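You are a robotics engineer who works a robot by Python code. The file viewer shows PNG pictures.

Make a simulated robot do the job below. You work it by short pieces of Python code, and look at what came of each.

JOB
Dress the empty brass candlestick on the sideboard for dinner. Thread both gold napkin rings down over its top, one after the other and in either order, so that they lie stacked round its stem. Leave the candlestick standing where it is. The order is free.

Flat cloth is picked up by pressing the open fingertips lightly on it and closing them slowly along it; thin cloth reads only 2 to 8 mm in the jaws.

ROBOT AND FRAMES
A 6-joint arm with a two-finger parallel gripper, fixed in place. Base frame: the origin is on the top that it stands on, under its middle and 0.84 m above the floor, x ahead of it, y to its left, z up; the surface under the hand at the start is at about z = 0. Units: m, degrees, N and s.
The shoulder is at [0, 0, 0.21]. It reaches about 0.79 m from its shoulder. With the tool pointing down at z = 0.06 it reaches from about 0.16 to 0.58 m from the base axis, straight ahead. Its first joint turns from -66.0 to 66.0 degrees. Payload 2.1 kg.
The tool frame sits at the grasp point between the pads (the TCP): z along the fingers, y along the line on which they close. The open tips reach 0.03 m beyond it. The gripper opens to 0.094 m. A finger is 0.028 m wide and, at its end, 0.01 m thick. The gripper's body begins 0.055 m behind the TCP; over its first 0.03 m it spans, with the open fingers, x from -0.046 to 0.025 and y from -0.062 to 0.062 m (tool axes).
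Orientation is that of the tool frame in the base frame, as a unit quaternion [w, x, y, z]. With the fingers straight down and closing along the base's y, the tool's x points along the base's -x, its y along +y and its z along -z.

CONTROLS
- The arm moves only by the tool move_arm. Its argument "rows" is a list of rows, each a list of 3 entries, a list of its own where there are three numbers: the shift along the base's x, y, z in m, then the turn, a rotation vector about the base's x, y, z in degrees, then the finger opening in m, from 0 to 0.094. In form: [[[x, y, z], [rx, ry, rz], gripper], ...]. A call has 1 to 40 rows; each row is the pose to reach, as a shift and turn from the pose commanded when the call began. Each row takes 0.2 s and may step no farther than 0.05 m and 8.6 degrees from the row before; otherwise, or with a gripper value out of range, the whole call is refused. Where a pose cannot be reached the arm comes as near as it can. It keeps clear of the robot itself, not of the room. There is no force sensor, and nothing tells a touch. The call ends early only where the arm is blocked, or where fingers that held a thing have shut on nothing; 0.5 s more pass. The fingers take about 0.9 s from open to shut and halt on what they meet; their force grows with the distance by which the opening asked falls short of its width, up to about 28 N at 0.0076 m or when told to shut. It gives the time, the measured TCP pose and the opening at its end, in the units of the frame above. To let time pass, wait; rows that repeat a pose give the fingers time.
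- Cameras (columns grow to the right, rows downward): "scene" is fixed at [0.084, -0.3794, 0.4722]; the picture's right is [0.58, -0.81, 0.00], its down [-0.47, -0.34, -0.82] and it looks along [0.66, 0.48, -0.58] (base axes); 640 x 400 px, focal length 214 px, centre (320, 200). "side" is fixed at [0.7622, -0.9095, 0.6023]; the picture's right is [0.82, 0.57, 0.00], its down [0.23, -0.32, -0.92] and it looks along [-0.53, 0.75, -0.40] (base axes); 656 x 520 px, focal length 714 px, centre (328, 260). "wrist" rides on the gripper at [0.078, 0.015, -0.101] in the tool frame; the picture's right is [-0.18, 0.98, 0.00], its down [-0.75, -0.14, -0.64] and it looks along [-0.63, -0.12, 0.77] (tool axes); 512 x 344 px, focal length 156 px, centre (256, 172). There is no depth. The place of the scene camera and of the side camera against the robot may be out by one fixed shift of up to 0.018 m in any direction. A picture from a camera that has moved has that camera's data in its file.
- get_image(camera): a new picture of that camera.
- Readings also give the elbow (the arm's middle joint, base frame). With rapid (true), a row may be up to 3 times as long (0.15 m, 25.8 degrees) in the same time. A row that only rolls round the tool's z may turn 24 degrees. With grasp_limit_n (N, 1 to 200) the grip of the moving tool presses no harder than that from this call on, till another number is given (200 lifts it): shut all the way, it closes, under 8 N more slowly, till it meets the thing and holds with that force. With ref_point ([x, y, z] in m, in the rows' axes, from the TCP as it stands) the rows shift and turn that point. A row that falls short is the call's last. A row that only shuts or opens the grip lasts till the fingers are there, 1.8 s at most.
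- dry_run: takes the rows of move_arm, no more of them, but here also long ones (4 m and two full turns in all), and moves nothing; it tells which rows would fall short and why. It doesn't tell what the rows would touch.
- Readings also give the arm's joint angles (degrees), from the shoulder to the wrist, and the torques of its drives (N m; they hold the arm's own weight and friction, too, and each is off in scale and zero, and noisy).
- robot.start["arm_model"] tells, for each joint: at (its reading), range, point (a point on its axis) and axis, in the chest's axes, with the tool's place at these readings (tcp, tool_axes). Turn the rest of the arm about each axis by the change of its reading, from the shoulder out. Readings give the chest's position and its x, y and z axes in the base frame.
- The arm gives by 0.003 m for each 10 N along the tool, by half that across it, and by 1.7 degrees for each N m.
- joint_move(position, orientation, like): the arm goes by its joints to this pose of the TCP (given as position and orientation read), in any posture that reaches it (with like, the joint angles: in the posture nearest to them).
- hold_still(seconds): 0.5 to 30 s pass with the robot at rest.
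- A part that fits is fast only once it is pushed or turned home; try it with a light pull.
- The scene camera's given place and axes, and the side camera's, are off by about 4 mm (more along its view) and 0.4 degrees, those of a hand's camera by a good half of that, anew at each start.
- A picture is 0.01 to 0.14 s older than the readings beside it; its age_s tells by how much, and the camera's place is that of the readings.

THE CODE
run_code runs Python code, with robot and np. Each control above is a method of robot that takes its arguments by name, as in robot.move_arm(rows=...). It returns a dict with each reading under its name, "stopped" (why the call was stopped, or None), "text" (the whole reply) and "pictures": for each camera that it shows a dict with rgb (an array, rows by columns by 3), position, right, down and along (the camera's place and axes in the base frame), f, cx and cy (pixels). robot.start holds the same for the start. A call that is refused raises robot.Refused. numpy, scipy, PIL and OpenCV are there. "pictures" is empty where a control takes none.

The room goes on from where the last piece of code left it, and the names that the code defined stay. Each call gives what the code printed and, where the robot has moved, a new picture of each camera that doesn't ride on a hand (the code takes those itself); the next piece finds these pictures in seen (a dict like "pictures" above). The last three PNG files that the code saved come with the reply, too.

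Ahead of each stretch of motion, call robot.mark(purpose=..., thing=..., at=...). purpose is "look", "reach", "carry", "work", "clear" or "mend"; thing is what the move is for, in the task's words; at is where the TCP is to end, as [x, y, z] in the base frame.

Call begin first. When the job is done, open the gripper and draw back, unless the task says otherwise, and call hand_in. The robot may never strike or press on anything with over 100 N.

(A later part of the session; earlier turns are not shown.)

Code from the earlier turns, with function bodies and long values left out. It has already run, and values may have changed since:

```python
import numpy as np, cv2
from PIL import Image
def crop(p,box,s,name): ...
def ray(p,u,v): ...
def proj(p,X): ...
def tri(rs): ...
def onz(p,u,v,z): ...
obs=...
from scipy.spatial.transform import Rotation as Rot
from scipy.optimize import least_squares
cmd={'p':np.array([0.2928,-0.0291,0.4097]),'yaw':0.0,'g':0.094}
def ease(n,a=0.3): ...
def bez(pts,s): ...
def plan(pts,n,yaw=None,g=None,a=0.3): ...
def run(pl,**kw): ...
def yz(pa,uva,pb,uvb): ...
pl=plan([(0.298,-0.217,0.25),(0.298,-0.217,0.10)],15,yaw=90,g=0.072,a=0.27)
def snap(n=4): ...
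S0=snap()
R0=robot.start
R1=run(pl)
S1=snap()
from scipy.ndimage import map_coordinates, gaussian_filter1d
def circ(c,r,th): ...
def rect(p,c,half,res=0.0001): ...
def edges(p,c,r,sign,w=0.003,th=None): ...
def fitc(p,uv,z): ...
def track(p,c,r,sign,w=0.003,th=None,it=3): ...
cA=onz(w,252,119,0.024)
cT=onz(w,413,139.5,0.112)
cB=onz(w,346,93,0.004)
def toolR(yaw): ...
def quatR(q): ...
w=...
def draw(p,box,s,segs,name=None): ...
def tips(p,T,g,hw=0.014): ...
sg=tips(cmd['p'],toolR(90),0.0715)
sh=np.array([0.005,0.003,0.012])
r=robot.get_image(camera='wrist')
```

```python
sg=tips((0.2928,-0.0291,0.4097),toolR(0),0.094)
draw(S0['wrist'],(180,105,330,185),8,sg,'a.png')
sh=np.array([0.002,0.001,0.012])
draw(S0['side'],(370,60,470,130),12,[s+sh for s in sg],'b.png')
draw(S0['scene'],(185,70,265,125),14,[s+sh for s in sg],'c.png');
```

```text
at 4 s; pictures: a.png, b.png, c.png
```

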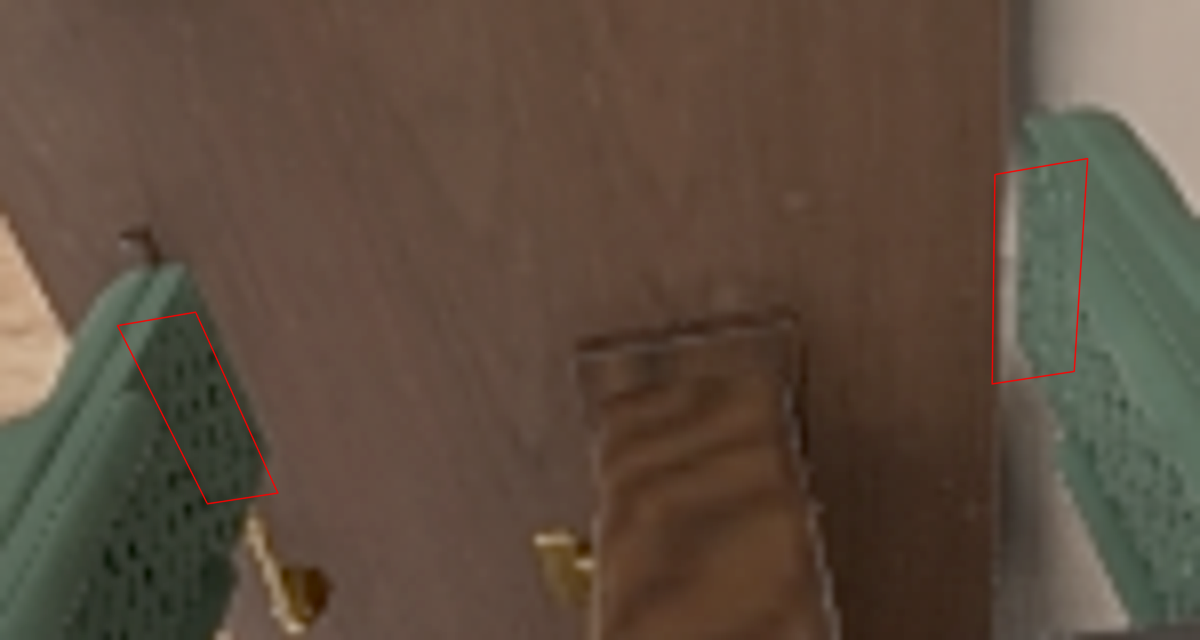

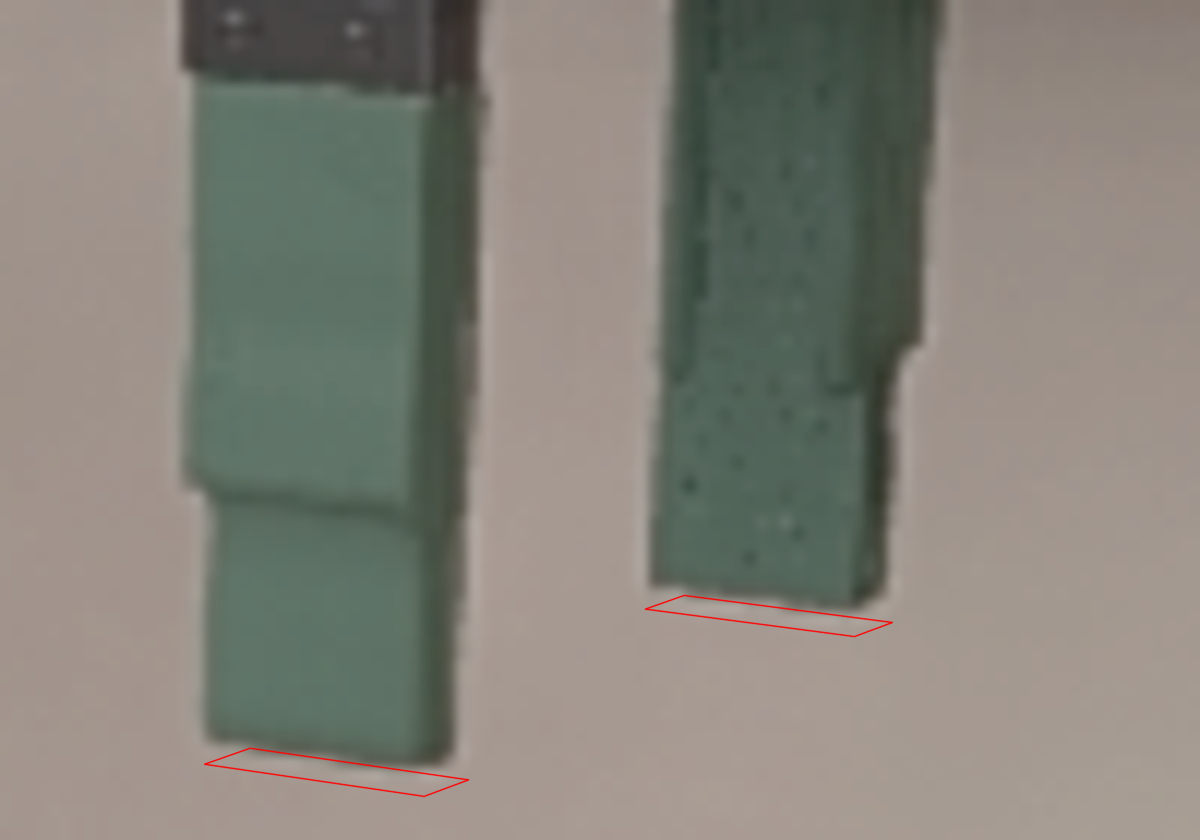

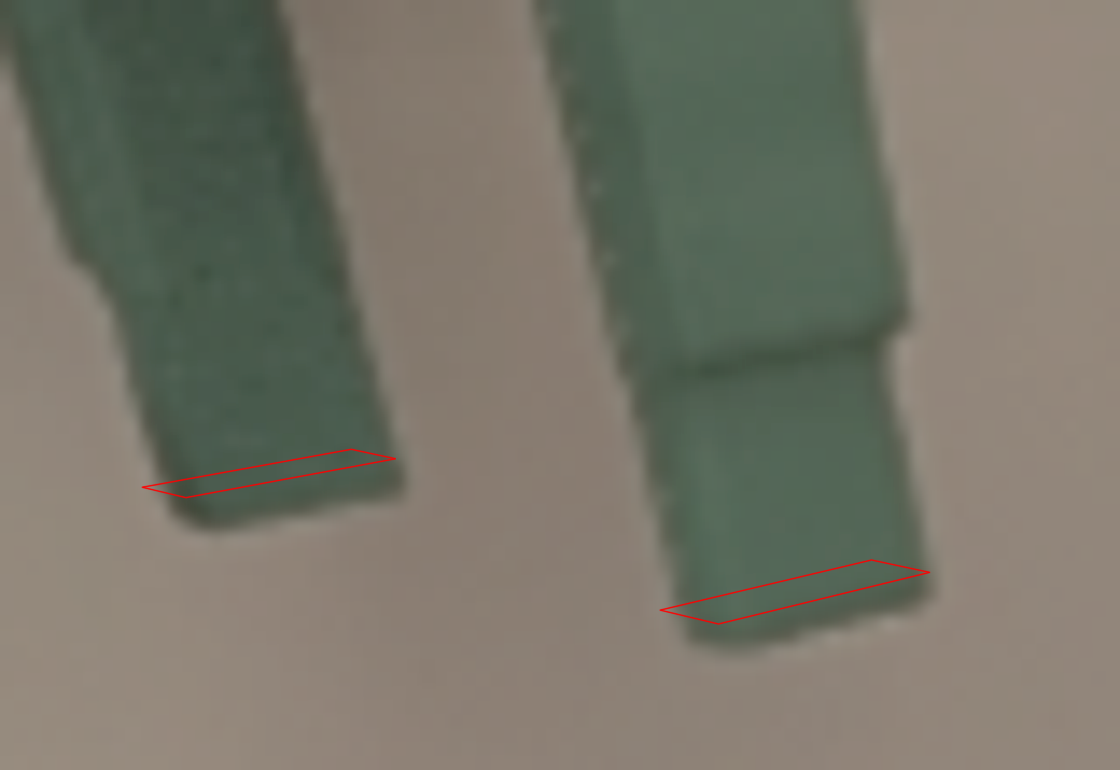

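```python
def U(o,s,xy): return np.array(o)+np.array(xy)/s
poses=[(np.array([0.2928,-0.0291,0.4097]),0,0.094),(np.array([0.298,-0.217,0.10]),90,0.0715)]
snaps=[S0,S1]
cor=[]
def addc(i,cam,o,s,L):
    for k,xy in L: cor.append((i,cam,k,U(o,s,xy)))
# key: (tool x sign, finger sign, outer)
addc(0,'wrist',(180,105),8,[((1,1,0),(1024,118)),((-1,1,0),(1017,342)),((1,-1,0),(184,262)),((-1,-1,0),(271,448))])
addc(0,'side',(370,60),12,[((1,-1,1),(205,740)),((-1,-1,1),(420,772)),((-1,-1,0),(455,755)),((1,1,0),(648,583)),((-1,1,0),(853,610)),((-1,1,1),(887,597))])
addc(0,'scene',(185,70),14,[((1,1,0),(212,535)),((-1,1,0),(407,493)),((1,1,1),(175,523)),((1,-1,0),(685,643)),((1,-1,1),(737,660)),((-1,-1,1),(938,603))])
addc(1,'wrist',(180,105),8,[((1,1,0),(915,137)),((-1,1,0),(922,362)),((1,-1,0),(284,248)),((-1,-1,0),(355,432))])
addc(1,'side',(295,325),12,[((1,1,0),(243,470)),((1,1,1),(177,442)),((-1,1,0),(380,365)),((1,-1,0),(778,668)),((1,-1,1),(857,692)),((-1,-1,1),(980,578))])
addc(1,'scene',(280,235),14,[((1,1,1),(395,850)),((-1,1,1),(245,740)),((1,1,0),(443,797)),((1,-1,0),(720,442)),((1,-1,1),(757,402)),((-1,-1,0),(572,358))])
# circle centres (true projected centre) from edge fits
cen=[]
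def centre(p,c,rads,w=0.002):
    res=[track(p,c,r,s,w) for r,s in rads]
    cc=np.mean([x[0] for x in res],0)
    return proj(p,cc),[round(x[1],4) for x in res],cc
RAD={'top':[(0.0145,-1),(0.0105,1)],'A':[(0.023,-1),(0.018,1)],'B':[(0.023,-1),(0.018,1)],'base':[(0.04,-1)]}
ZZ={'top':0.111,'A':0.024,'B':0.024,'base':0.004}
for k,o in obs.items():
    for cam,uv in zip(['scene','side','wrist'],o):
        p=S0[cam]; z=ZZ[k]+(0.013 if cam!='wrist' else 0)
        u,rr,cc=centre(p,onz(p,*uv,z),RAD[k],0.003); cen.append((0,cam,k,u)); print(k,cam,u-uv,rr)
for k,c in [('A',cA),('top',cT),('base',cB)]:
    u,rr,cc=centre(S1['wrist'],c,RAD[k]); cen.append((1,'wrist',k,u))
Wp=np.array([0.078,0.015,-0.101]); WR=np.array([[-0.1843,0.9829,0],[-0.7529,-0.1412,-0.6429],[-0.6319,-0.1184,0.766]]).T
def setup():
    V={'sh':(np.zeros(3),0.01),'hw':([0.014],0.0005),'tz':([0.03],0.0005),'th':([0.0095],0.0007),
    'A':([0.298,-0.22],1),'B':([0.315,0.054],1),'C':([0.187,-0.22],1),'h':([0.024],0.001),'H':([0.111],1),'hb':([0.004],0.001)}
    for c,sp,sr in [('scene',0.003,0.3),('side',0.003,0.3),('wrist',0.002,0.2)]:
        V[c+'p']=(np.zeros(3),np.array([1,1,2])*sp); V[c+'r']=(np.zeros(3),np.radians(sr)); V[c+'f']=([0.],0.005)
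    for i in range(len(poses)):
        V['p%d'%i]=(np.zeros(3),0.0007); V['r%d'%i]=(np.zeros(3),np.radians(0.12)); V['g%d'%i]=([0.],0.0007)
    return V
def camof(v,i,cam):
    p=dict(snaps[i][cam]) if i is not None else dict(S0[cam])
    if cam=='wrist':
        t,T=poseof(v,i); Rm=T@WR@Rot.from_rotvec(v['wristr']).as_matrix(); pos=t+T@(Wp+WR@v['wristp'])
    else:
        R_=np.array([p['right'],p['down'],p['along']]).T; Rm=R_@Rot.from_rotvec(v[cam+'r']).as_matrix(); pos=p['position']+v['sh']+R_@v[cam+'p']
    p.update(position=pos,right=Rm[:,0],down=Rm[:,1],along=Rm[:,2],f=p['f']*(1+v[cam+'f'][0])); return p
def poseof(v,i): return poses[i][0]+v['p%d'%i],Rot.from_rotvec(v['r%d'%i]).as_matrix()@toolR(poses[i][1])
def objpt(v,k): return np.r_[v[k],v['h']] if k in ('A','B') else np.r_[v['C'],v['H']] if k=='top' else np.r_[v['C'],v['hb']]
def BA(show=True):
    V=setup(); keys=list(V); x0=np.concatenate([np.array(V[k][0],float) for k in keys]); sg=np.concatenate([np.ones(len(V[k][0]))*V[k][1] for k in keys])
    idx=np.cumsum([0]+[len(V[k][0]) for k in keys]); un=lambda x:{k:x[a:b] for k,a,b in zip(keys,idx[:-1],idx[1:])}
    def res(x,pr=False):
        v=un(x); out=[(x-x0)/sg]; cams={}
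        def cm(i,c):
            if (i,c) not in cams: cams[i,c]=camof(v,i,c)
            return cams[i,c]
        for i,cam,k,u in cor:
            t,T=poseof(v,i); g=poses[i][2]+v['g%d'%i][0]
            X=t+T@np.array([k[0]*v['hw'][0],k[1]*(g/2+k[2]*v['th'][0]),v['tz'][0]]); e=proj(cm(i,cam),X)-u; out.append(e/0.6)
            if pr and abs(e).max()>0.7: print(i,cam,k,e.round(2))
        for i,cam,k,u in cen:
            e=proj(cm(i,cam),objpt(v,k))-u; out.append(e/0.25)
            if pr: print(i,cam,k,e.round(2))
        return np.concatenate(out)
    s=least_squares(res,x0,x_scale=np.minimum(sg,0.01)); v=un(s.x); sd=un(np.sqrt(np.diag(np.linalg.inv(s.jac.T@s.jac))))
    if show:
        res(s.x,True)
        for k in keys: print(k,v[k],'+-',sd[k])
        print(s.cost)
    return v
v=BA()
```

```text
top scene [-0.0057  0.0454] [np.float64(0.0139), np.float64(0.0109)]
top side [-0.1452  0.311 ] [np.float64(0.0147), np.float64(0.0109)]
top wrist [-0.2458  0.6652] [np.float64(0.0145), np.float64(0.0112)]
A scene [-0.0326 -0.285 ] [np.float64(0.0227), np.float64(0.0179)]
A side [-0.0886 -0.1065] [np.float64(0.023), np.float64(0.0186)]
A wrist [0.229  0.5066] [np.float64(0.023), np.float64(0.0183)]
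B scene [-0.1881  0.0117] [np.float64(0.0231), np.float64(0.0172)]
B side [ 0.168  -0.1487] [np.float64(0.0232), np.float64(0.0186)]
B wrist [0.0383 0.5425] [np.float64(0.0229), np.float64(0.0183)]
base scene [ 0.2029 -1.9113] [np.float64(0.0393)]
base side [ 0.1097 -0.8223] [np.float64(0.0401)]
base wrist [0.2302 1.5513] [np.float64(0.0399)]
1 wrist (-1, 1, 0) [-0.3  -1.25]
1 wrist (-1, -1, 0) [0.1 0.9]
0 scene top [ 0.16 -0.16]
0 side top [0.1  0.03]
0 wrist top [0.01 0.16]
0 scene A [-0.13  0.  ]
0 side A [ 0.1  -0.14]
0 wrist A [-0.04 -0.14]
0 scene B [ 0.17 -0.14]
0 side B [-0.09  0.01]
0 wrist B [ 0.11 -0.07]
0 scene base [0.05 0.15]
0 side base [-0.13  0.2 ]
0 wrist base [-0.01 -0.08]
1 wrist A [-0.11 -0.14]
1 wrist top [ 0.15 -0.25]
1 wrist base [-0.    0.67]
sh [-0.0027 -0.0017 -0.0098] +- [0.0031 0.003  0.003 ]
hw [0.0138] +- [0.0002]
tz [0.0298] +- [0.0005]
th [0.0096] +- [0.0004]
A [ 0.3027 -0.2195] +- [0.0006 0.0007]
B [0.3191 0.0535] +- [0.0008 0.001 ]
C [ 0.1911 -0.2199] +- [0.0007 0.0007]
h [0.0232] +- [0.0006]
H [0.1089] +- [0.0006]
hb [0.0038] +- [0.0007]
scenep [ 0.0004  0.0014 -0.0066] +- [0.0027 0.0024 0.0035]
scener [-0.0003  0.0021  0.0025] +- [0.0027 0.0029 0.002 ]
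scenef [-0.0013] +- [0.0045]
sidep [0.0019 0.0005 0.0028] +- [0.0026 0.0025 0.0043]
sider [-0.0035 -0.0007  0.0021] +- [0.0024 0.0026 0.0017]
sidef [0.0017] +- [0.004]
wristp [-0.0006  0.0035  0.0023] +- [0.0004 0.0005 0.0009]
wristr [-0.0076  0.0004 -0.0013] +- [0.0022 0.0022 0.002 ]
wristf [0.0042] +- [0.0038]
p0 [-0.0001 -0.0001 -0.0003] +- [0.0006 0.0006 0.0006]
r0 [0.0004 0.0013 0.0003] +- [0.0017 0.0018 0.0018]
g0 [0.0008] +- [0.0005]
p1 [0.0002 0.0001 0.0009] +- [0.0006 0.0006 0.0005]
r1 [ 0.0035 -0.001  -0.0008] +- [0.0019 0.0019 0.0019]
g1 [0.0006] +- [0.0004]
27.964663681868505
at 4 s; pictures: none, as the robot has not moved
```

```python
tgt=(0.3026,-0.2196,0.042)
robot.mark(purpose='reach',thing='gold napkin ring near the candlestick',at=list(tgt))
pl=plan([(0.3026,-0.2196,0.075),tgt],6,a=0.4)
pl[0].append([pl[0][-1][0],pl[0][-1][1],0.0]); pl[1]['g']=0.0
R2=run(pl,grasp_limit_n=18)
S2=snap()
crop(S2['wrist'],(180,90,340,200),7,'c.png')
crop(S2['side'],(240,300,400,440),6,'b.png')
```

```text
clock: 6.9
position: [0.3031, -0.2183, 0.0415]
orientation: [-0.002, 0.707, -0.707, 0.001]
grip_width: 0.0455
joint angles: [35.8, 27.6, 0.0, 140.9, 0.1, 89.9, -125.9]
joint torques: [0.3, -8.95, 0.43, -5.1, -0.06, -0.06, -0.05]
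elbow: [0.0931, -0.068, 0.4324]
joints allow a turn about the tool's z of: [290.0, -40.0]
chest position: [-0.0007, -0.0007, 0.209]
chest axes: [[1.0, 0.0, 0.0], [0.0, 1.0, 0.0], [0.0, 0.0, 1.0]]
at 7 s; pictures: scene, side, c.png, b.png
```

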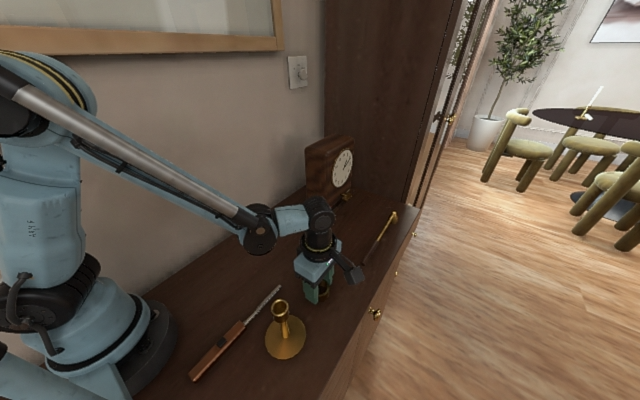

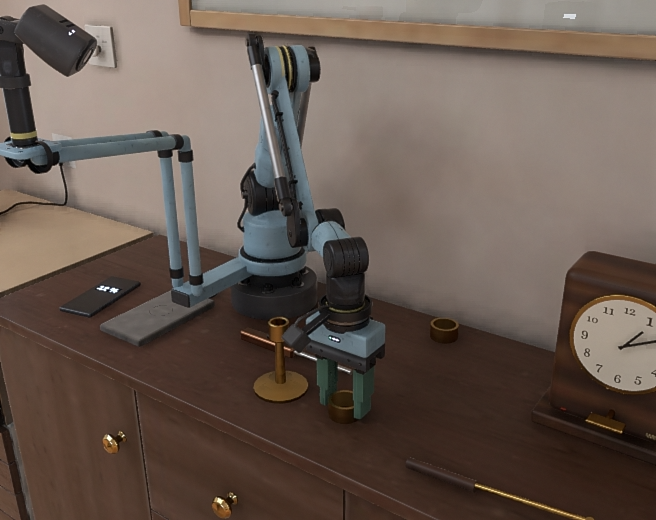

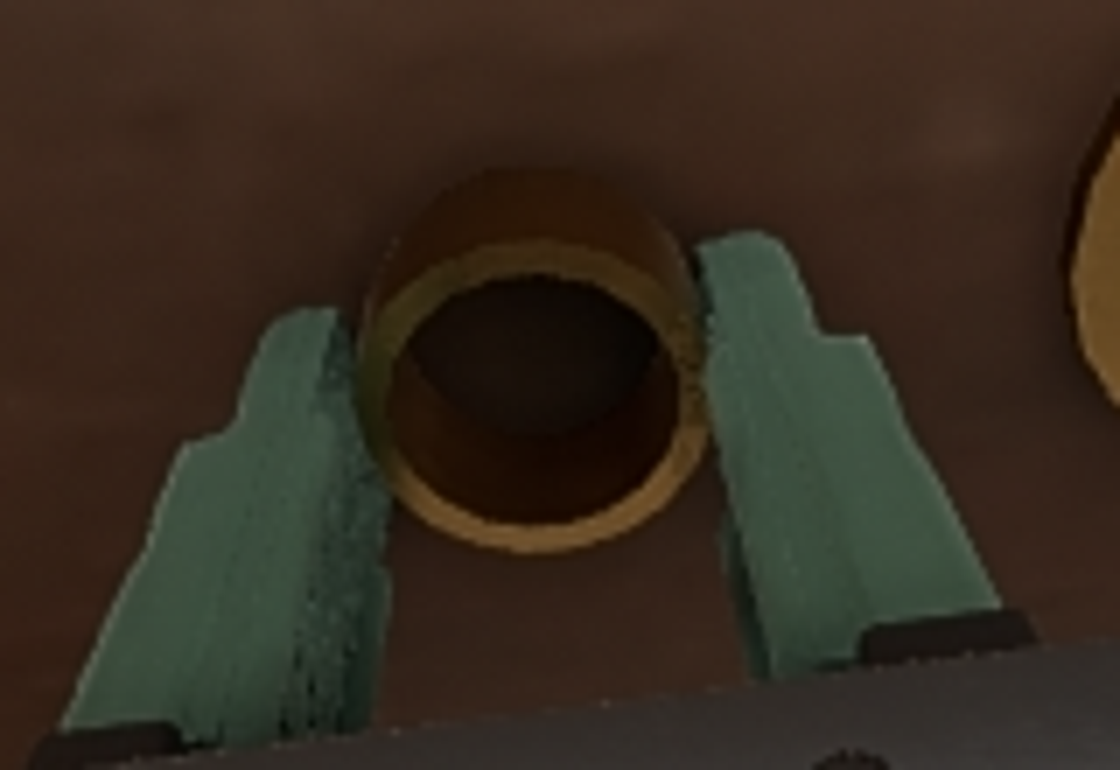

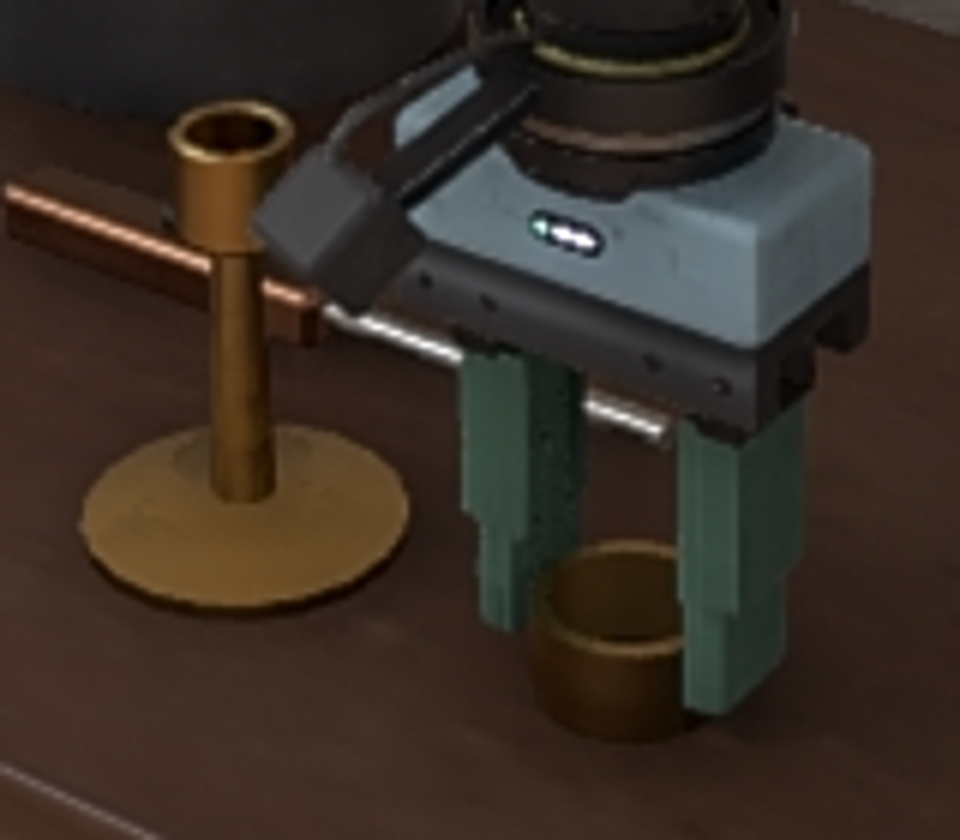

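```python
poses.append((cmd['p'].copy(),90,0.0455)); snaps.append(S2)
def extend(v):
    V=setup()
    for k in V:
        if k not in v: v[k]=np.array(V[k][0],float)
extend(v)
w=camof(v,2,'wrist')
for k in ['A','top','base']:
    u,rr,cc=centre(w,objpt(v,k),RAD[k]); print(k,u,rr,cc,u-proj(w,objpt(v,k)))
    if k=='base': cen.append((2,'wrist',k,u))
th=np.linspace(0,2*np.pi,60)
draw(w,(180,60,512,280),4,[circ(objpt(v,'A'),0.0228,th),circ(objpt(v,'top'),0.0142,th),circ(objpt(v,'base'),0.04,th)]+tips(cmd['p'],toolR(90),0.0455),'a.png')
pl=plan([(0.3026,-0.2196,0.17),(0.28,-0.22,0.21),(0.191,-0.22,0.205),(0.191,-0.22,0.161)],12,a=0.3)
print(pl[2]-[0.191,-0.22,0.042+0.109])
```

```text
A [256.2797 148.8671] [np.float64(0.023), np.float64(0.0187)] [ 0.3026 -0.2197  0.0232] [ 0.1092 -0.1851]
Traceback (most recent call last):
  File "code11", line 10, in <module>
    u,rr,cc=centre(w,objpt(v,k),RAD[k]); print(k,u,rr,cc,u-proj(w,objpt(v,k)))
            ~~~~~~^^^^^^^^^^^^^^^^^^^^^
  File "code9", line 18, in centre
    res=[track(p,c,r,s,w) for r,s in rads]
         ~~~~~^^^^^^^^^^^
  File "code6", line 26, in track
    uv=edges(p,c,r,sign,w,th); a,e=fitc(p,uv,c[2]); c[:2]=a[:2]; r=a[2]
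                                   ~~~~^^^^^^^^^^^
  File "code6", line 19, in fitc
    X=np.array([onz(p,*q,z) for q in uv])[:,:2]
      ~~~~~~~~~~~~~~~~~~~~~~~~~~~~~~~~~~~^^^^^^
IndexError: too many indices for array: array is 1-dimensional, but 2 were indexed
at 7 s; pictures: none, as the robot has not moved
```

```python
print(proj(w,objpt(v,'top')))
u,rr,cc=centre(w,objpt(v,'base'),RAD['base']); print(u,rr,cc); cen.append((2,'wrist','base',u))
th=np.linspace(0,2*np.pi,60)
pl=plan([(0.3026,-0.2196,0.17),(0.28,-0.22,0.21),(0.191,-0.22,0.205),(0.191,-0.22,0.161)],12,a=0.3)
print(pl[2]-[0.191,-0.22,0.042+0.109])
```

```text
[534.2795 220.4815]
[379.4981 118.2277] [np.float64(0.0399)] [ 0.1889 -0.2192  0.0038]
[[ 0.1116  0.0004 -0.1061]
 [ 0.1115  0.0004 -0.0947]
 [ 0.1108  0.0004 -0.0735]
 [ 0.1083  0.0004 -0.0457]
 [ 0.1029  0.0003 -0.0174]
 [ 0.0923  0.0002  0.0093]
 [ 0.0735  0.0001  0.0308]
 [ 0.0469  0.0001  0.041 ]
 [ 0.0196  0.      0.037 ]
 [ 0.0037  0.      0.0236]
 [ 0.0001  0.      0.0129]
 [ 0.      0.      0.01  ]]
at 7 s; pictures: none, as the robot has not moved
```

```python
robot.mark(purpose='carry',thing='first gold napkin ring, over the candlestick top',at=[0.1905,-0.2198,0.058])
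pl=plan([(0.3026,-0.2196,0.17),(0.28,-0.22,0.205),(0.1905,-0.2198,0.20),(0.1905,-0.2198,0.161)],13,a=0.3)
R3=run(pl)
S3=snap()
poses.append((cmd['p'].copy(),90,0.0455)); snaps.append(S3); extend(v)
w=camof(v,3,'wrist')
ringc=cmd['p']+[0,0,0.0232-0.042]
print(centre(w,ringc,RAD['A']))
sg=[circ(ringc,0.023,th),circ(ringc-[0,0,0.0232],0.0185,th),circ(objpt(v,'top'),0.0142,th)]
a=draw(w,(215,105,295,185),8,sg);b=draw(w,(215,105,295,185),8,[]);Image.fromarray(np.hstack([a,b])).save('a.png')
s_=camof(v,3,'side');a=draw(s_,(245,270,315,350),9,sg);b=draw(s_,(245,270,315,350),9,[]);Image.fromarray(np.hstack([a,b])).save('b.png')
s_=camof(v,3,'scene');a=draw(s_,(245,270,315,350),9,sg);b=draw(s_,(245,270,315,350),9,[]);Image.fromarray(np.hstack([a,b])).save('c.png')
```

```text
clock: 9.8
position: [0.1886, -0.22, 0.1622]
orientation: [-0.001, 0.708, -0.706, 0.0]
grip_width: 0.0454
joint angles: [49.3, -9.2, 0.0, 113.1, 0.1, 89.9, -139.4]
joint torques: [0.42, -5.34, 0.39, -6.66, -0.06, -0.06, -0.04]
elbow: [-0.0264, 0.0314, 0.4536]
joints allow a turn about the tool's z of: [310.0, -30.0]
chest position: [-0.0007, -0.0007, 0.209]
chest axes: [[1.0, 0.0, 0.0], [0.0, 1.0, 0.0], [0.0, 0.0, 1.0]]
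(array([256.3765, 148.8584]), [np.float64(0.023), np.float64(0.0187)], array([ 0.1904, -0.2199,  0.1422]))
at 10 s; pictures: scene, side, a.png, b.png, c.png
```

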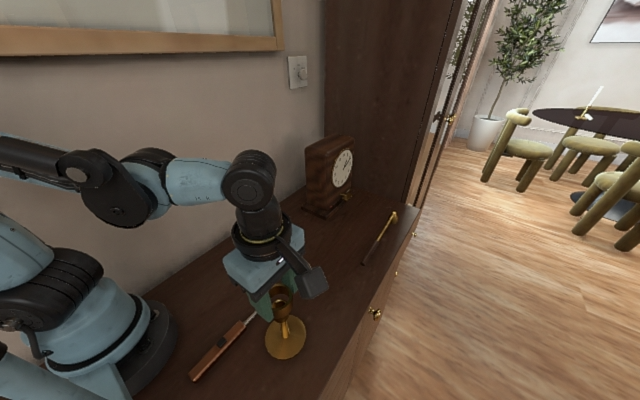

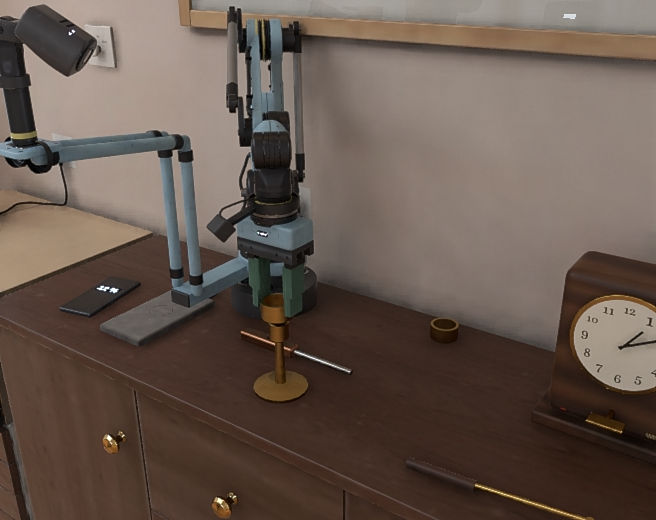

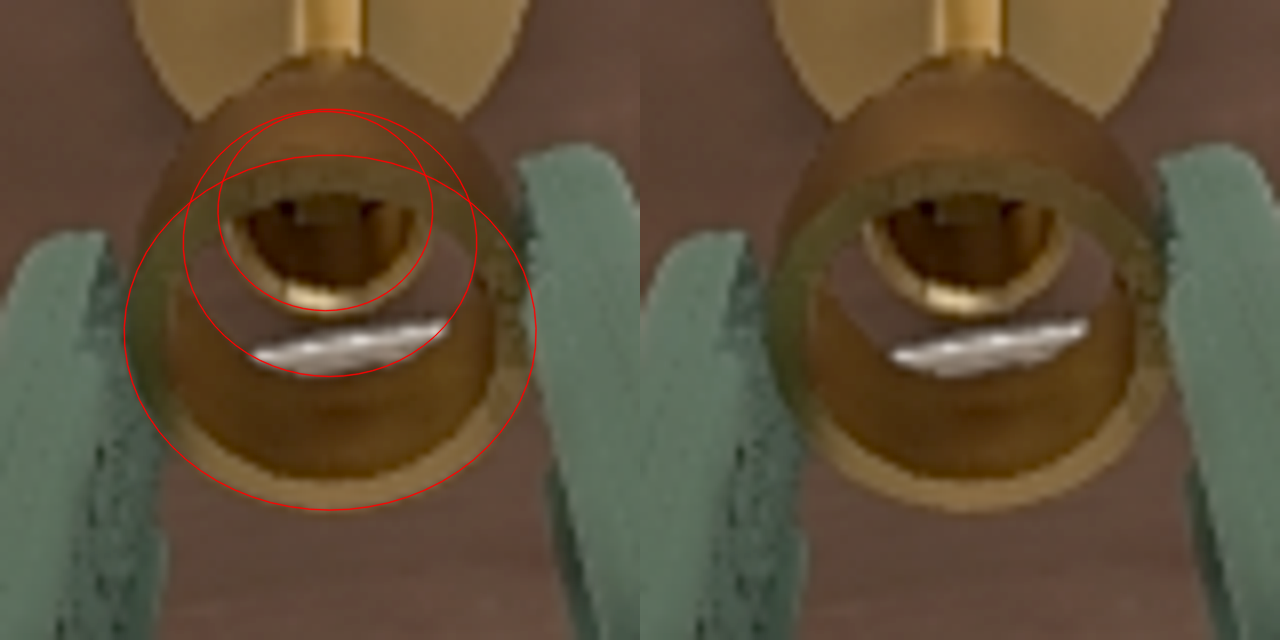

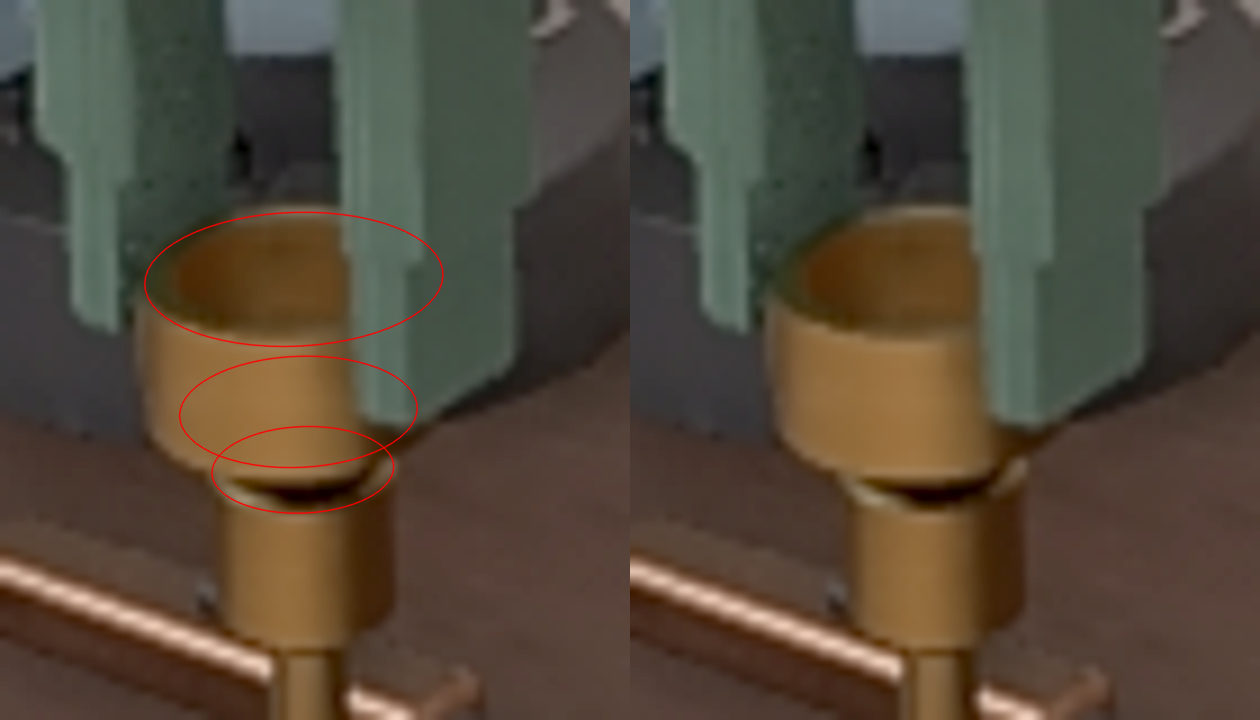

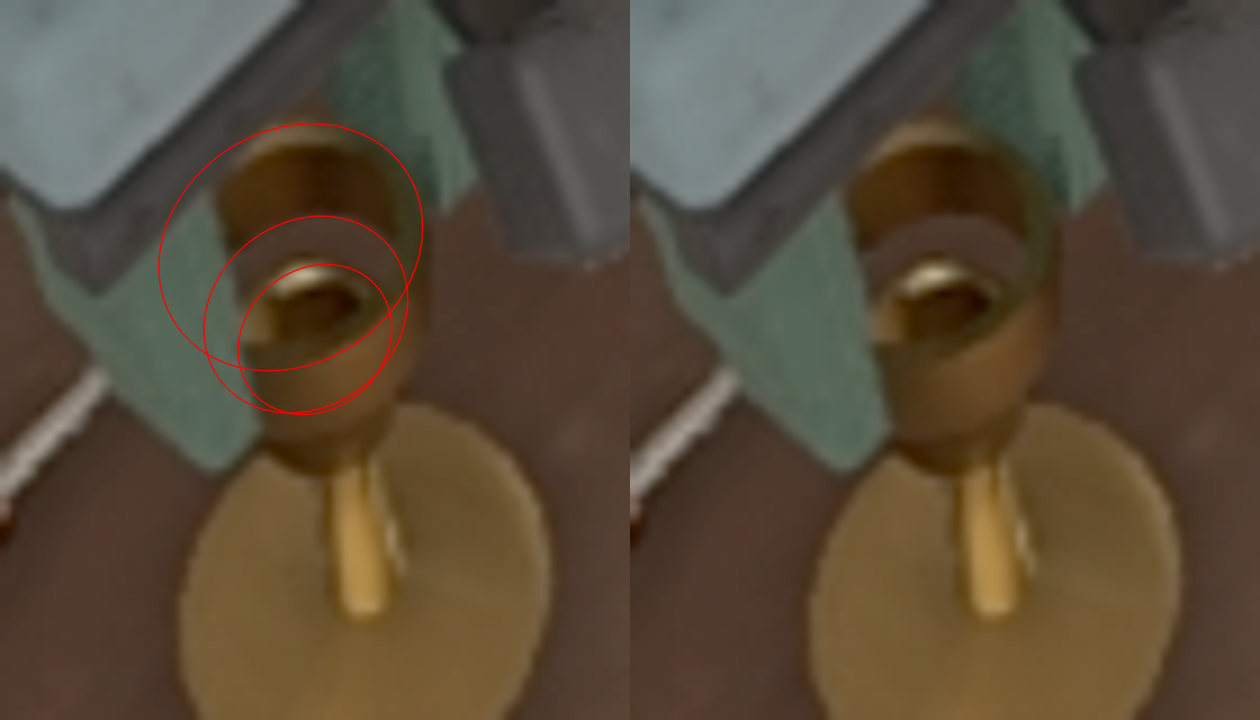

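```python
CX,CY=0.1912,-0.2195
robot.mark(purpose='carry',thing='first gold napkin ring, down round the candlestick stem',at=[CX,CY,0.0575])
pl=plan([(CX,CY,0.155),(CX,CY,0.13),(CX,CY,0.0575)],11,a=0.35)
R4=run(pl)
S4=snap()
crop(S4['wrist'],(170,80,350,220),6,'a.png')
crop(S4['side'],(225,280,345,420),7,'b.png')
```

```text
clock: 12.3
position: [0.191, -0.2194, 0.059]
orientation: [-0.002, 0.707, -0.707, 0.001]
grip_width: 0.0454
joint angles: [48.9, 10.0, 0.0, 143.8, 0.1, 89.9, -138.9]
joint torques: [-0.18, -5.59, 0.62, -4.95, -0.08, -0.04, 0.01]
elbow: [0.029, -0.0344, 0.4561]
joints allow a turn about the tool's z of: [310.0, -30.0]
chest position: [-0.0007, -0.0007, 0.209]
chest axes: [[1.0, 0.0, 0.0], [0.0, 1.0, 0.0], [0.0, 0.0, 1.0]]
at 12 s; pictures: scene, side, a.png, b.png
```

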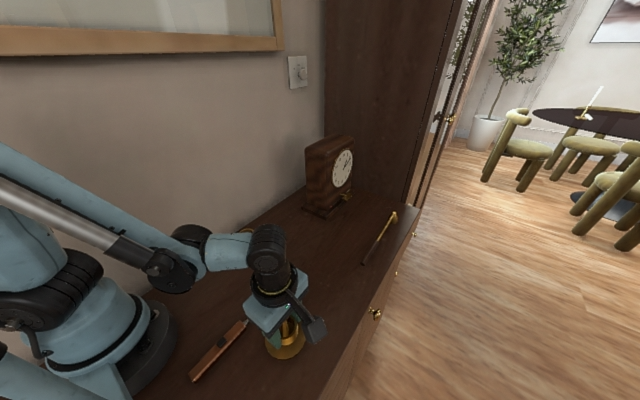

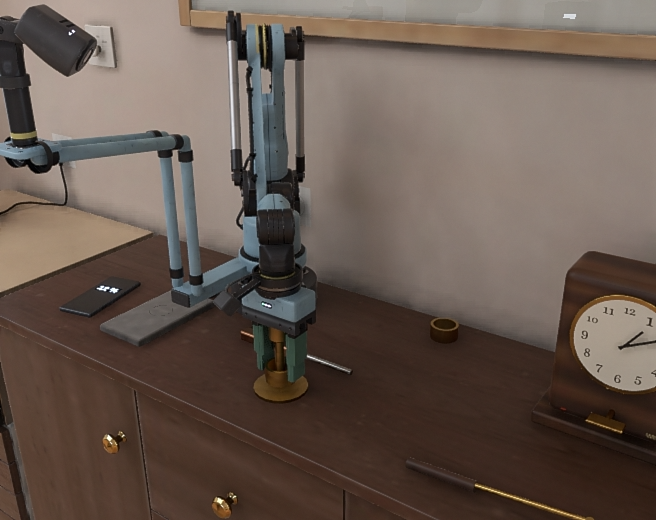

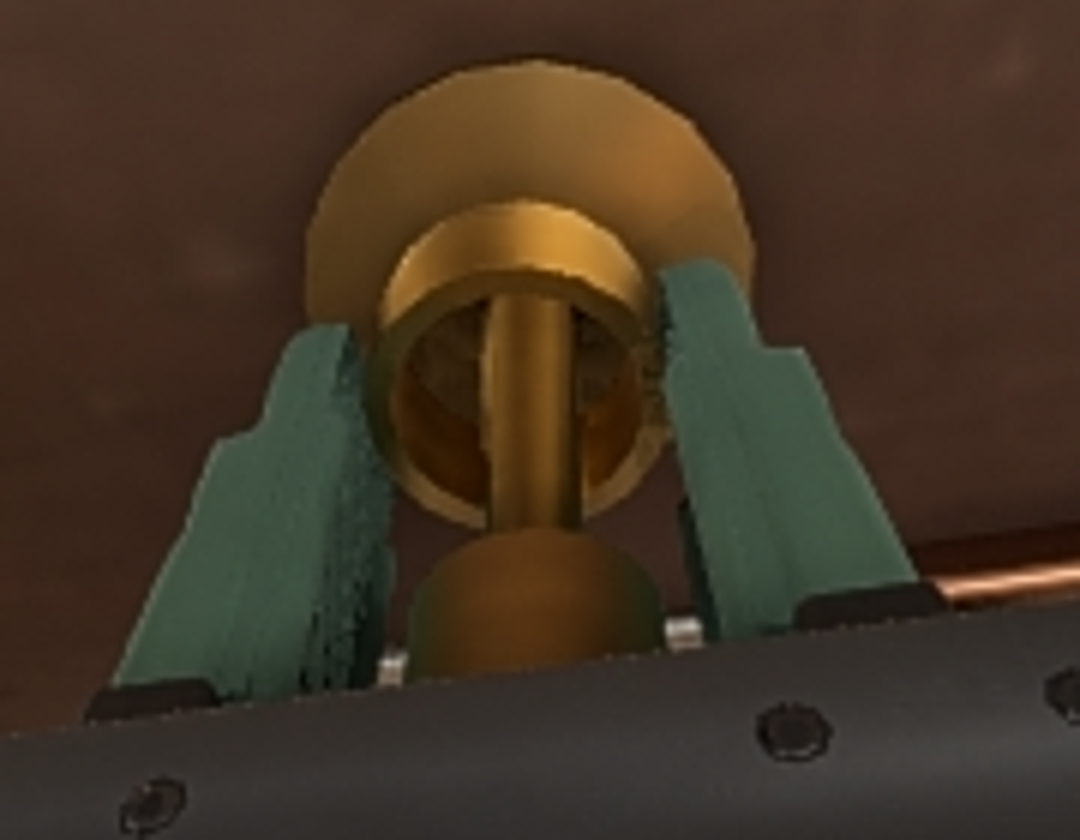

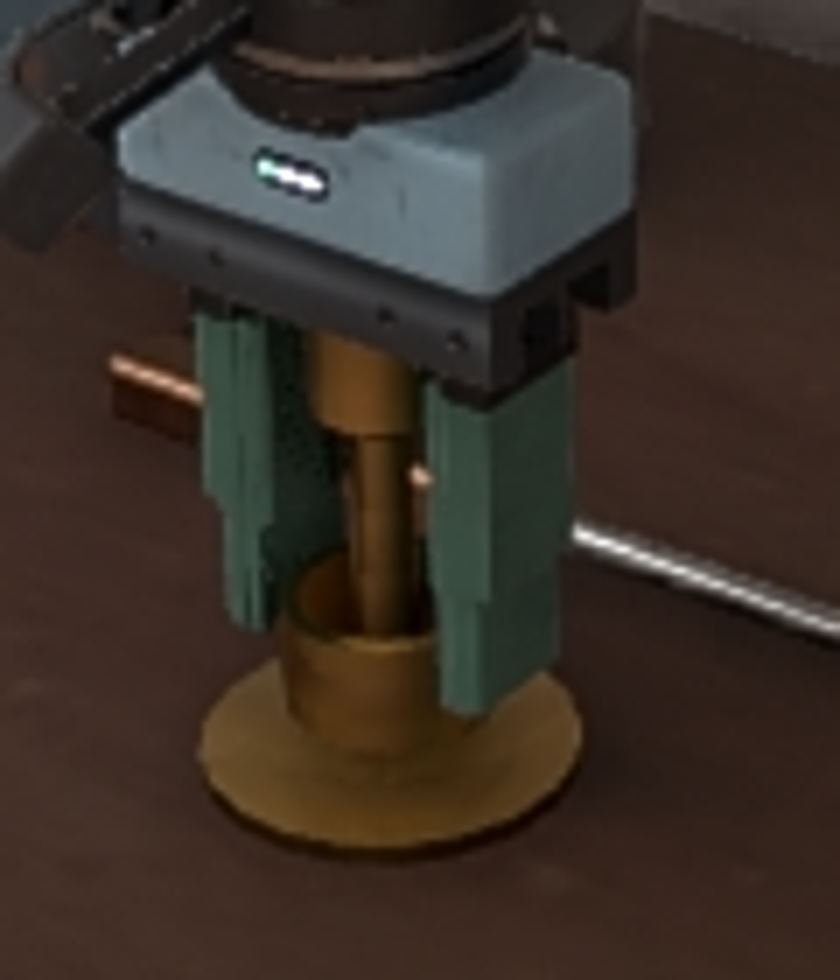

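```python
robot.mark(purpose='clear',thing='first gold napkin ring on the candlestick',at=[CX,CY+0.008,0.155])
cmd['g']=0.07
pl=plan([(CX,CY,0.12),(CX,CY+0.008,0.155)],6,a=0.35)
pl[0].insert(0,[[0,0,0],[0,0,0],0.07])
r=run(pl)
if r['stopped'] is None:
    robot.mark(purpose='reach',thing='second gold napkin ring',at=[0.319,0.0535,0.04])
    pl=plan([(0.22,-0.12,0.185),(0.319,0.0535,0.17),(0.319,0.0535,0.09)],13,a=0.3)
    R5=run(pl)
    S5=snap()
    poses.append((cmd['p'].copy(),90,0.07)); snaps.append(S5); extend(v)
    w=camof(v,4,'wrist')
    print(centre(w,objpt(v,'B'),RAD['B']))
    crop(S5['wrist'],(0,0,512,344),2,'a.png')
    crop(S5['side'],(225,300,345,420),7,'b.png')
```

```text
clock: 14.5
position: [0.1893, -0.213, 0.1569]
orientation: [-0.002, 0.707, -0.707, 0.001]
grip_width: 0.0702
joint angles: [48.3, -9.9, 0.0, 114.6, 0.1, 89.9, -138.3]
joint torques: [0.16, -4.94, 0.57, -6.72, -0.01, -0.01, -0.01]
elbow: [-0.0301, 0.0334, 0.4549]
joints allow a turn about the tool's z of: [310.0, -30.0]
chest position: [-0.0007, -0.0007, 0.209]
chest axes: [[1.0, 0.0, 0.0], [0.0, 1.0, 0.0], [0.0, 0.0, 1.0]]
clock: 17.6
position: [0.3181, 0.0534, 0.0908]
orientation: [-0.002, 0.707, -0.707, 0.001]
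grip_width: 0.0702
joint angles: [-9.4, 9.2, 0.0, 133.0, 0.0, 89.8, -80.6]
joint torques: [0.03, -6.45, 0.63, -5.5, -0.04, -0.02, -0.01]
elbow: [0.0391, 0.0059, 0.4534]
joints allow a turn about the tool's z of: [250.0, -90.0]
chest position: [-0.0007, -0.0007, 0.209]
chest axes: [[1.0, 0.0, 0.0], [0.0, 1.0, 0.0], [0.0, 0.0, 1.0]]
(array([257.2349, 128.0468]), [np.float64(0.0229), np.float64(0.0185)], array([0.3183, 0.0559, 0.0232]))
at 18 s; pictures: scene, side, a.png, b.png
```

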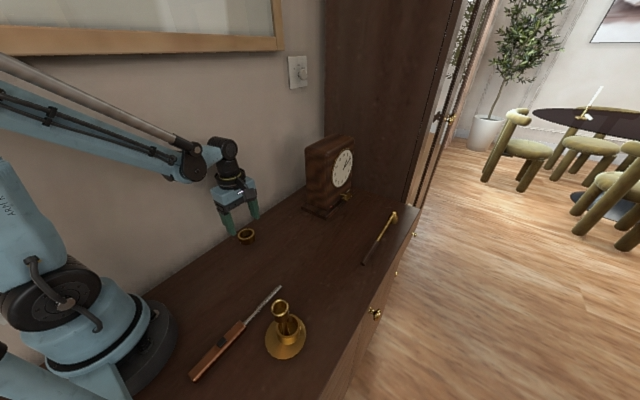

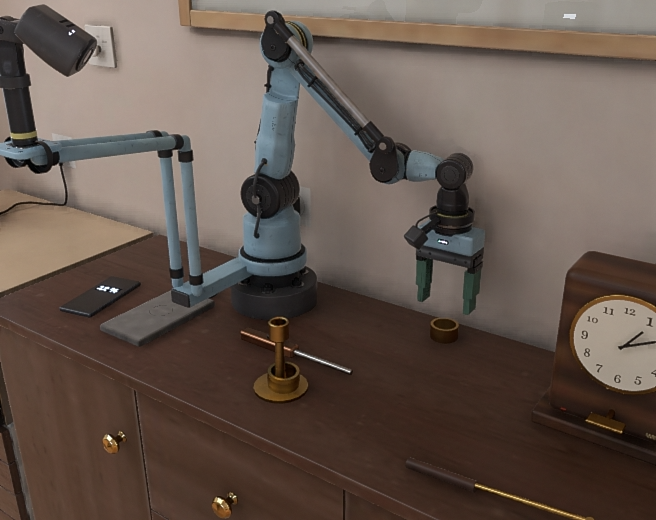

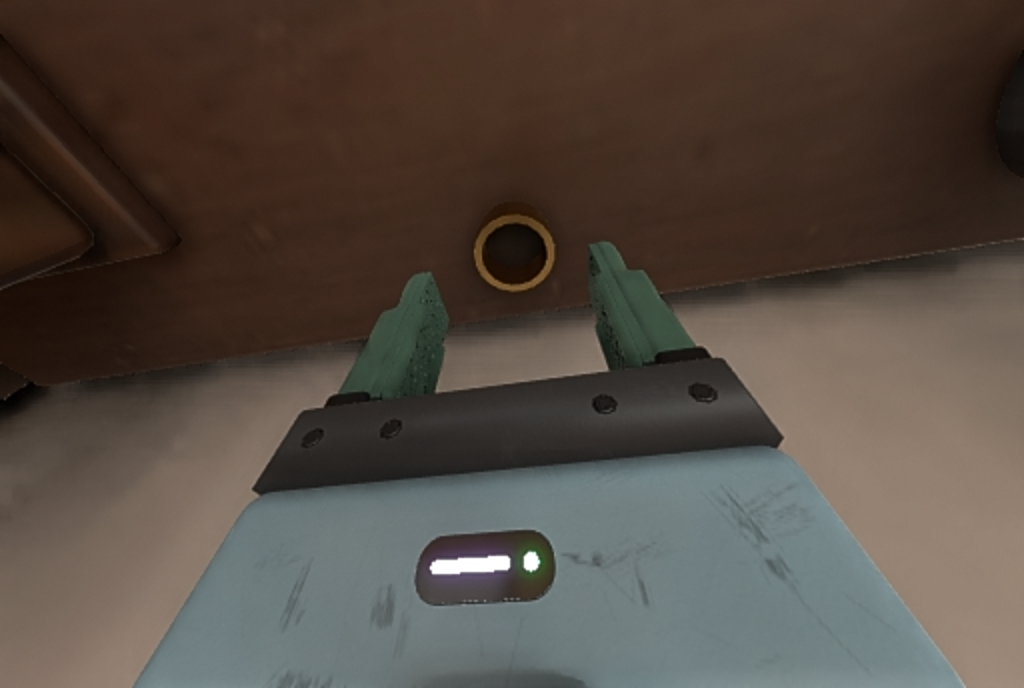

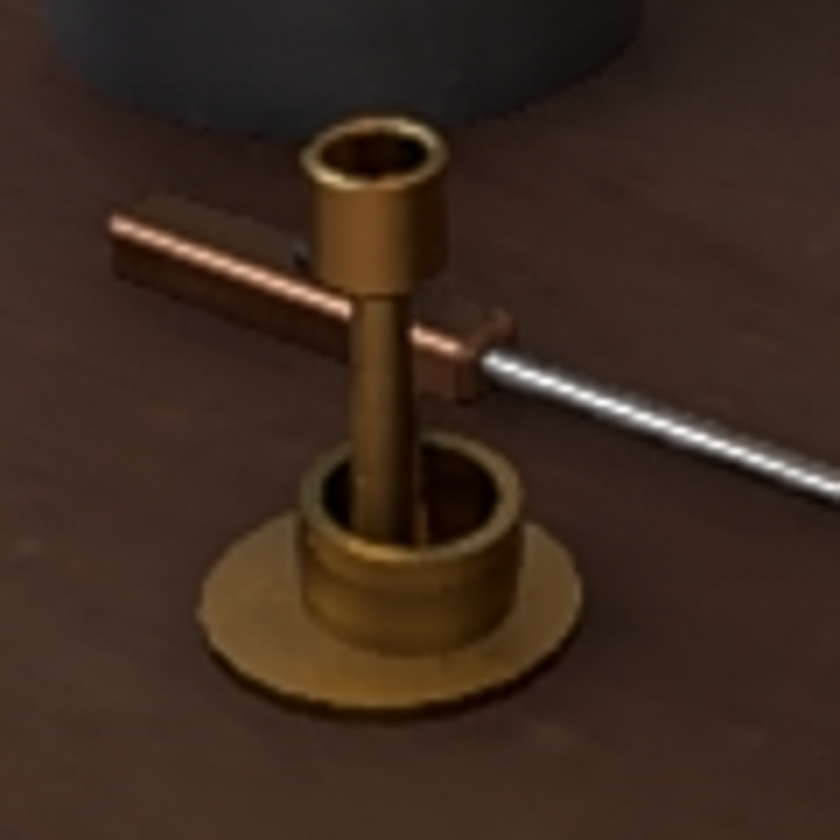

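```python
for cam in ['scene','side']:
    for k in ['top']:
        print(cam,k,centre(camof(v,0,cam),objpt(v,k),RAD[k])[2],centre(camof(v,4,cam),objpt(v,k),RAD[k])[2])
sd=camof(v,4,'side');sc=camof(v,4,'scene')
for z in [0.028,0.031,0.034]: print(onz(sd,225+410/7,300+497/7,z))
a=draw(sc,(258,292,314,364),11,[]);b=draw(camof(v,0,'scene'),(258,292,314,364),11,[]);Image.fromarray(np.hstack([a,b])).save('a.png')
a=draw(sd,(250,350,312,406),10,[]);b=draw(camof(v,0,'side'),(250,350,312,406),10,[]);Image.fromarray(np.hstack([a,b])).save('b.png')
```

```text
scene top [ 0.1907 -0.2199  0.1089] [ 0.1906 -0.2199  0.1089]
side top [ 0.1909 -0.2199  0.1089] [ 0.1909 -0.22    0.1089]
[ 0.1946 -0.2167  0.028 ]
[ 0.1976 -0.2203  0.031 ]
[ 0.2006 -0.224   0.034 ]
at 18 s; pictures: a.png, b.png
```

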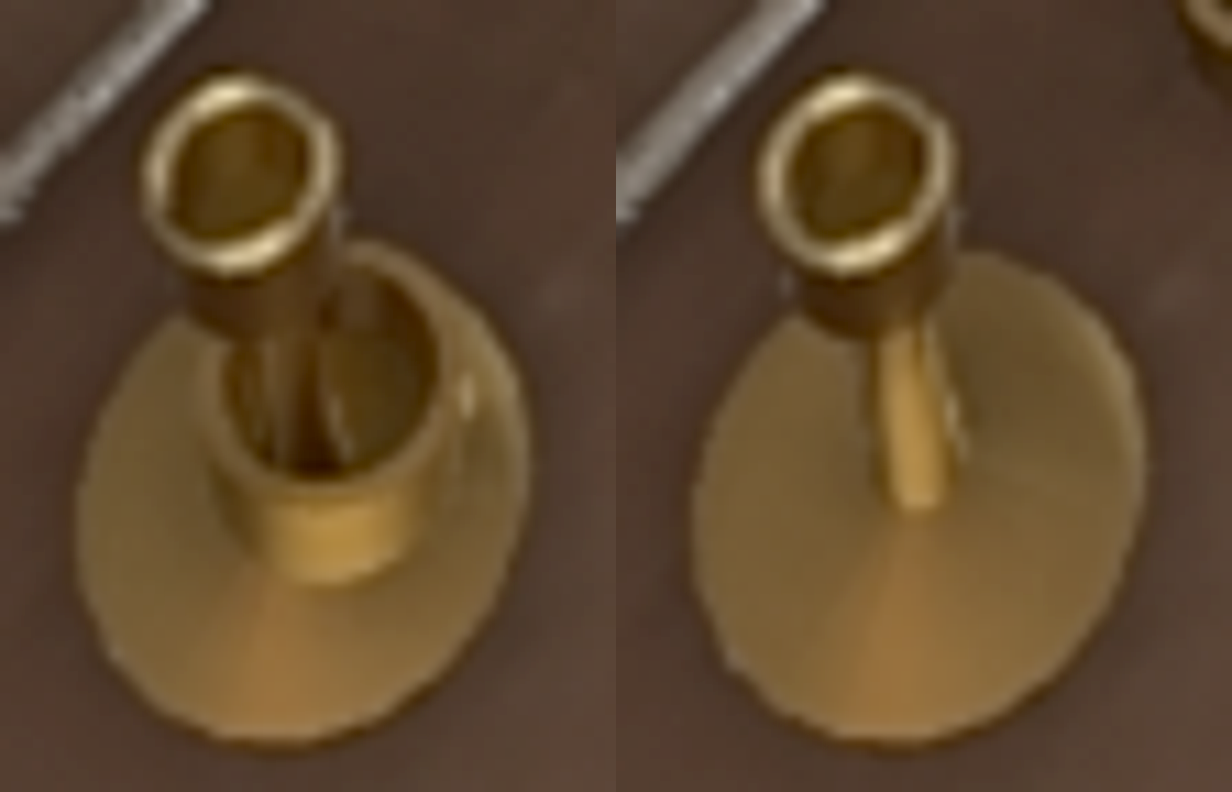

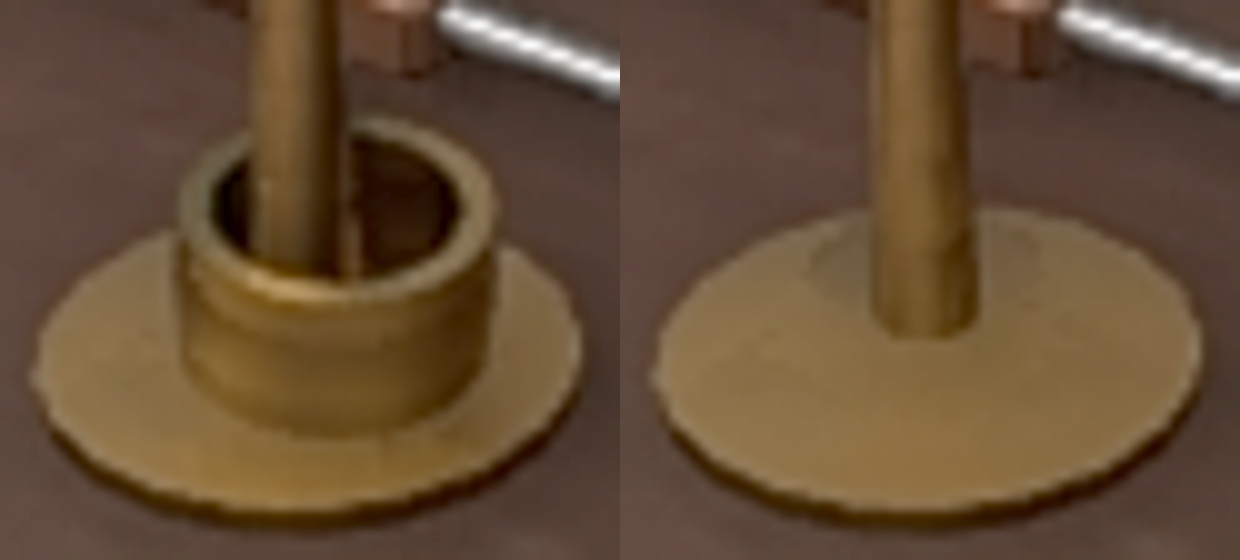

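```python
def ringfit(obsl,x0):
    def res(a):
        n=np.array([a[3],a[4],1.]);n/=np.linalg.norm(n);out=[]
        for p,uv,r in obsl:
            o,d=ray(p,*uv);X=o+d*((a[:3]-o)@n)/(d@n);out.append(np.linalg.norm(X-a[:3])-r)
        return np.array(out)*1000
    s=least_squares(res,x0,loss='soft_l1',f_scale=0.5);return s.x,np.degrees(s.x[3:]),np.std(s.fun)
ol=[(sc,U((258,292),11,q),0.0184) for q in [(221,385),(245,447),(310,478),(385,455),(428,405),(438,350),(420,297),(365,262)]]
ol+=[(sc,U((258,292),11,q),0.0229) for q in [(365,240),(198,385)]]
ol+=[(sd,U((250,350),10,q),0.0184) for q in [(211,205),(463,207),(335,280),(370,137),(245,160),(420,258),(250,255)]]
ol+=[(sd,U((250,350),10,q),0.0229) for q in [(178,210),(498,205),(335,303),(365,116)]]
print(ringfit(ol,[0.197,-0.22,0.031,0,0]))
tgt=(0.3184,0.0555,0.040)
robot.mark(purpose='reach',thing='second gold napkin ring',at=list(tgt))
pl=plan([(tgt[0],tgt[1],0.07),tgt],5,a=0.4)
pl[0].append([pl[0][-1][0],pl[0][-1][1],0.0]); pl[1]['g']=0.0
R6=run(pl,grasp_limit_n=15)
S6=snap()
poses.append((cmd['p'].copy(),90,0.0455)); snaps.append(S6); extend(v)
w=camof(v,5,'wrist')
print(centre(w,np.r_[cmd['p'][:2],0.0232],RAD['B']))
crop(S6['wrist'],(180,90,340,200),6,'c.png')
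crop(S6['side'],(390,240,510,360),6,'b.png')
```

```text
(array([ 0.1994, -0.2218,  0.0332,  0.0563, -0.0092]), array([ 3.2273, -0.5255]), np.float64(0.46390379263357046))
clock: 20.9
position: [0.3176, 0.0562, 0.0382]
orientation: [-0.002, 0.707, -0.707, 0.001]
grip_width: 0.0458
joint angles: [-9.9, 20.1, 0.0, 146.9, 0.0, 89.8, -80.1]
joint torques: [0.33, -7.13, 0.47, -4.78, -0.06, -0.01, -0.04]
elbow: [0.0834, 0.0162, 0.4456]
joints allow a turn about the tool's z of: [250.0, -90.0]
chest position: [-0.0007, -0.0007, 0.209]
chest axes: [[1.0, 0.0, 0.0], [0.0, 1.0, 0.0], [0.0, 0.0, 1.0]]
(array([256.2527, 150.0297]), [np.float64(0.0231), np.float64(0.0188)], array([0.3184, 0.0554, 0.0232]))
at 21 s; pictures: scene, side, c.png, b.png
```

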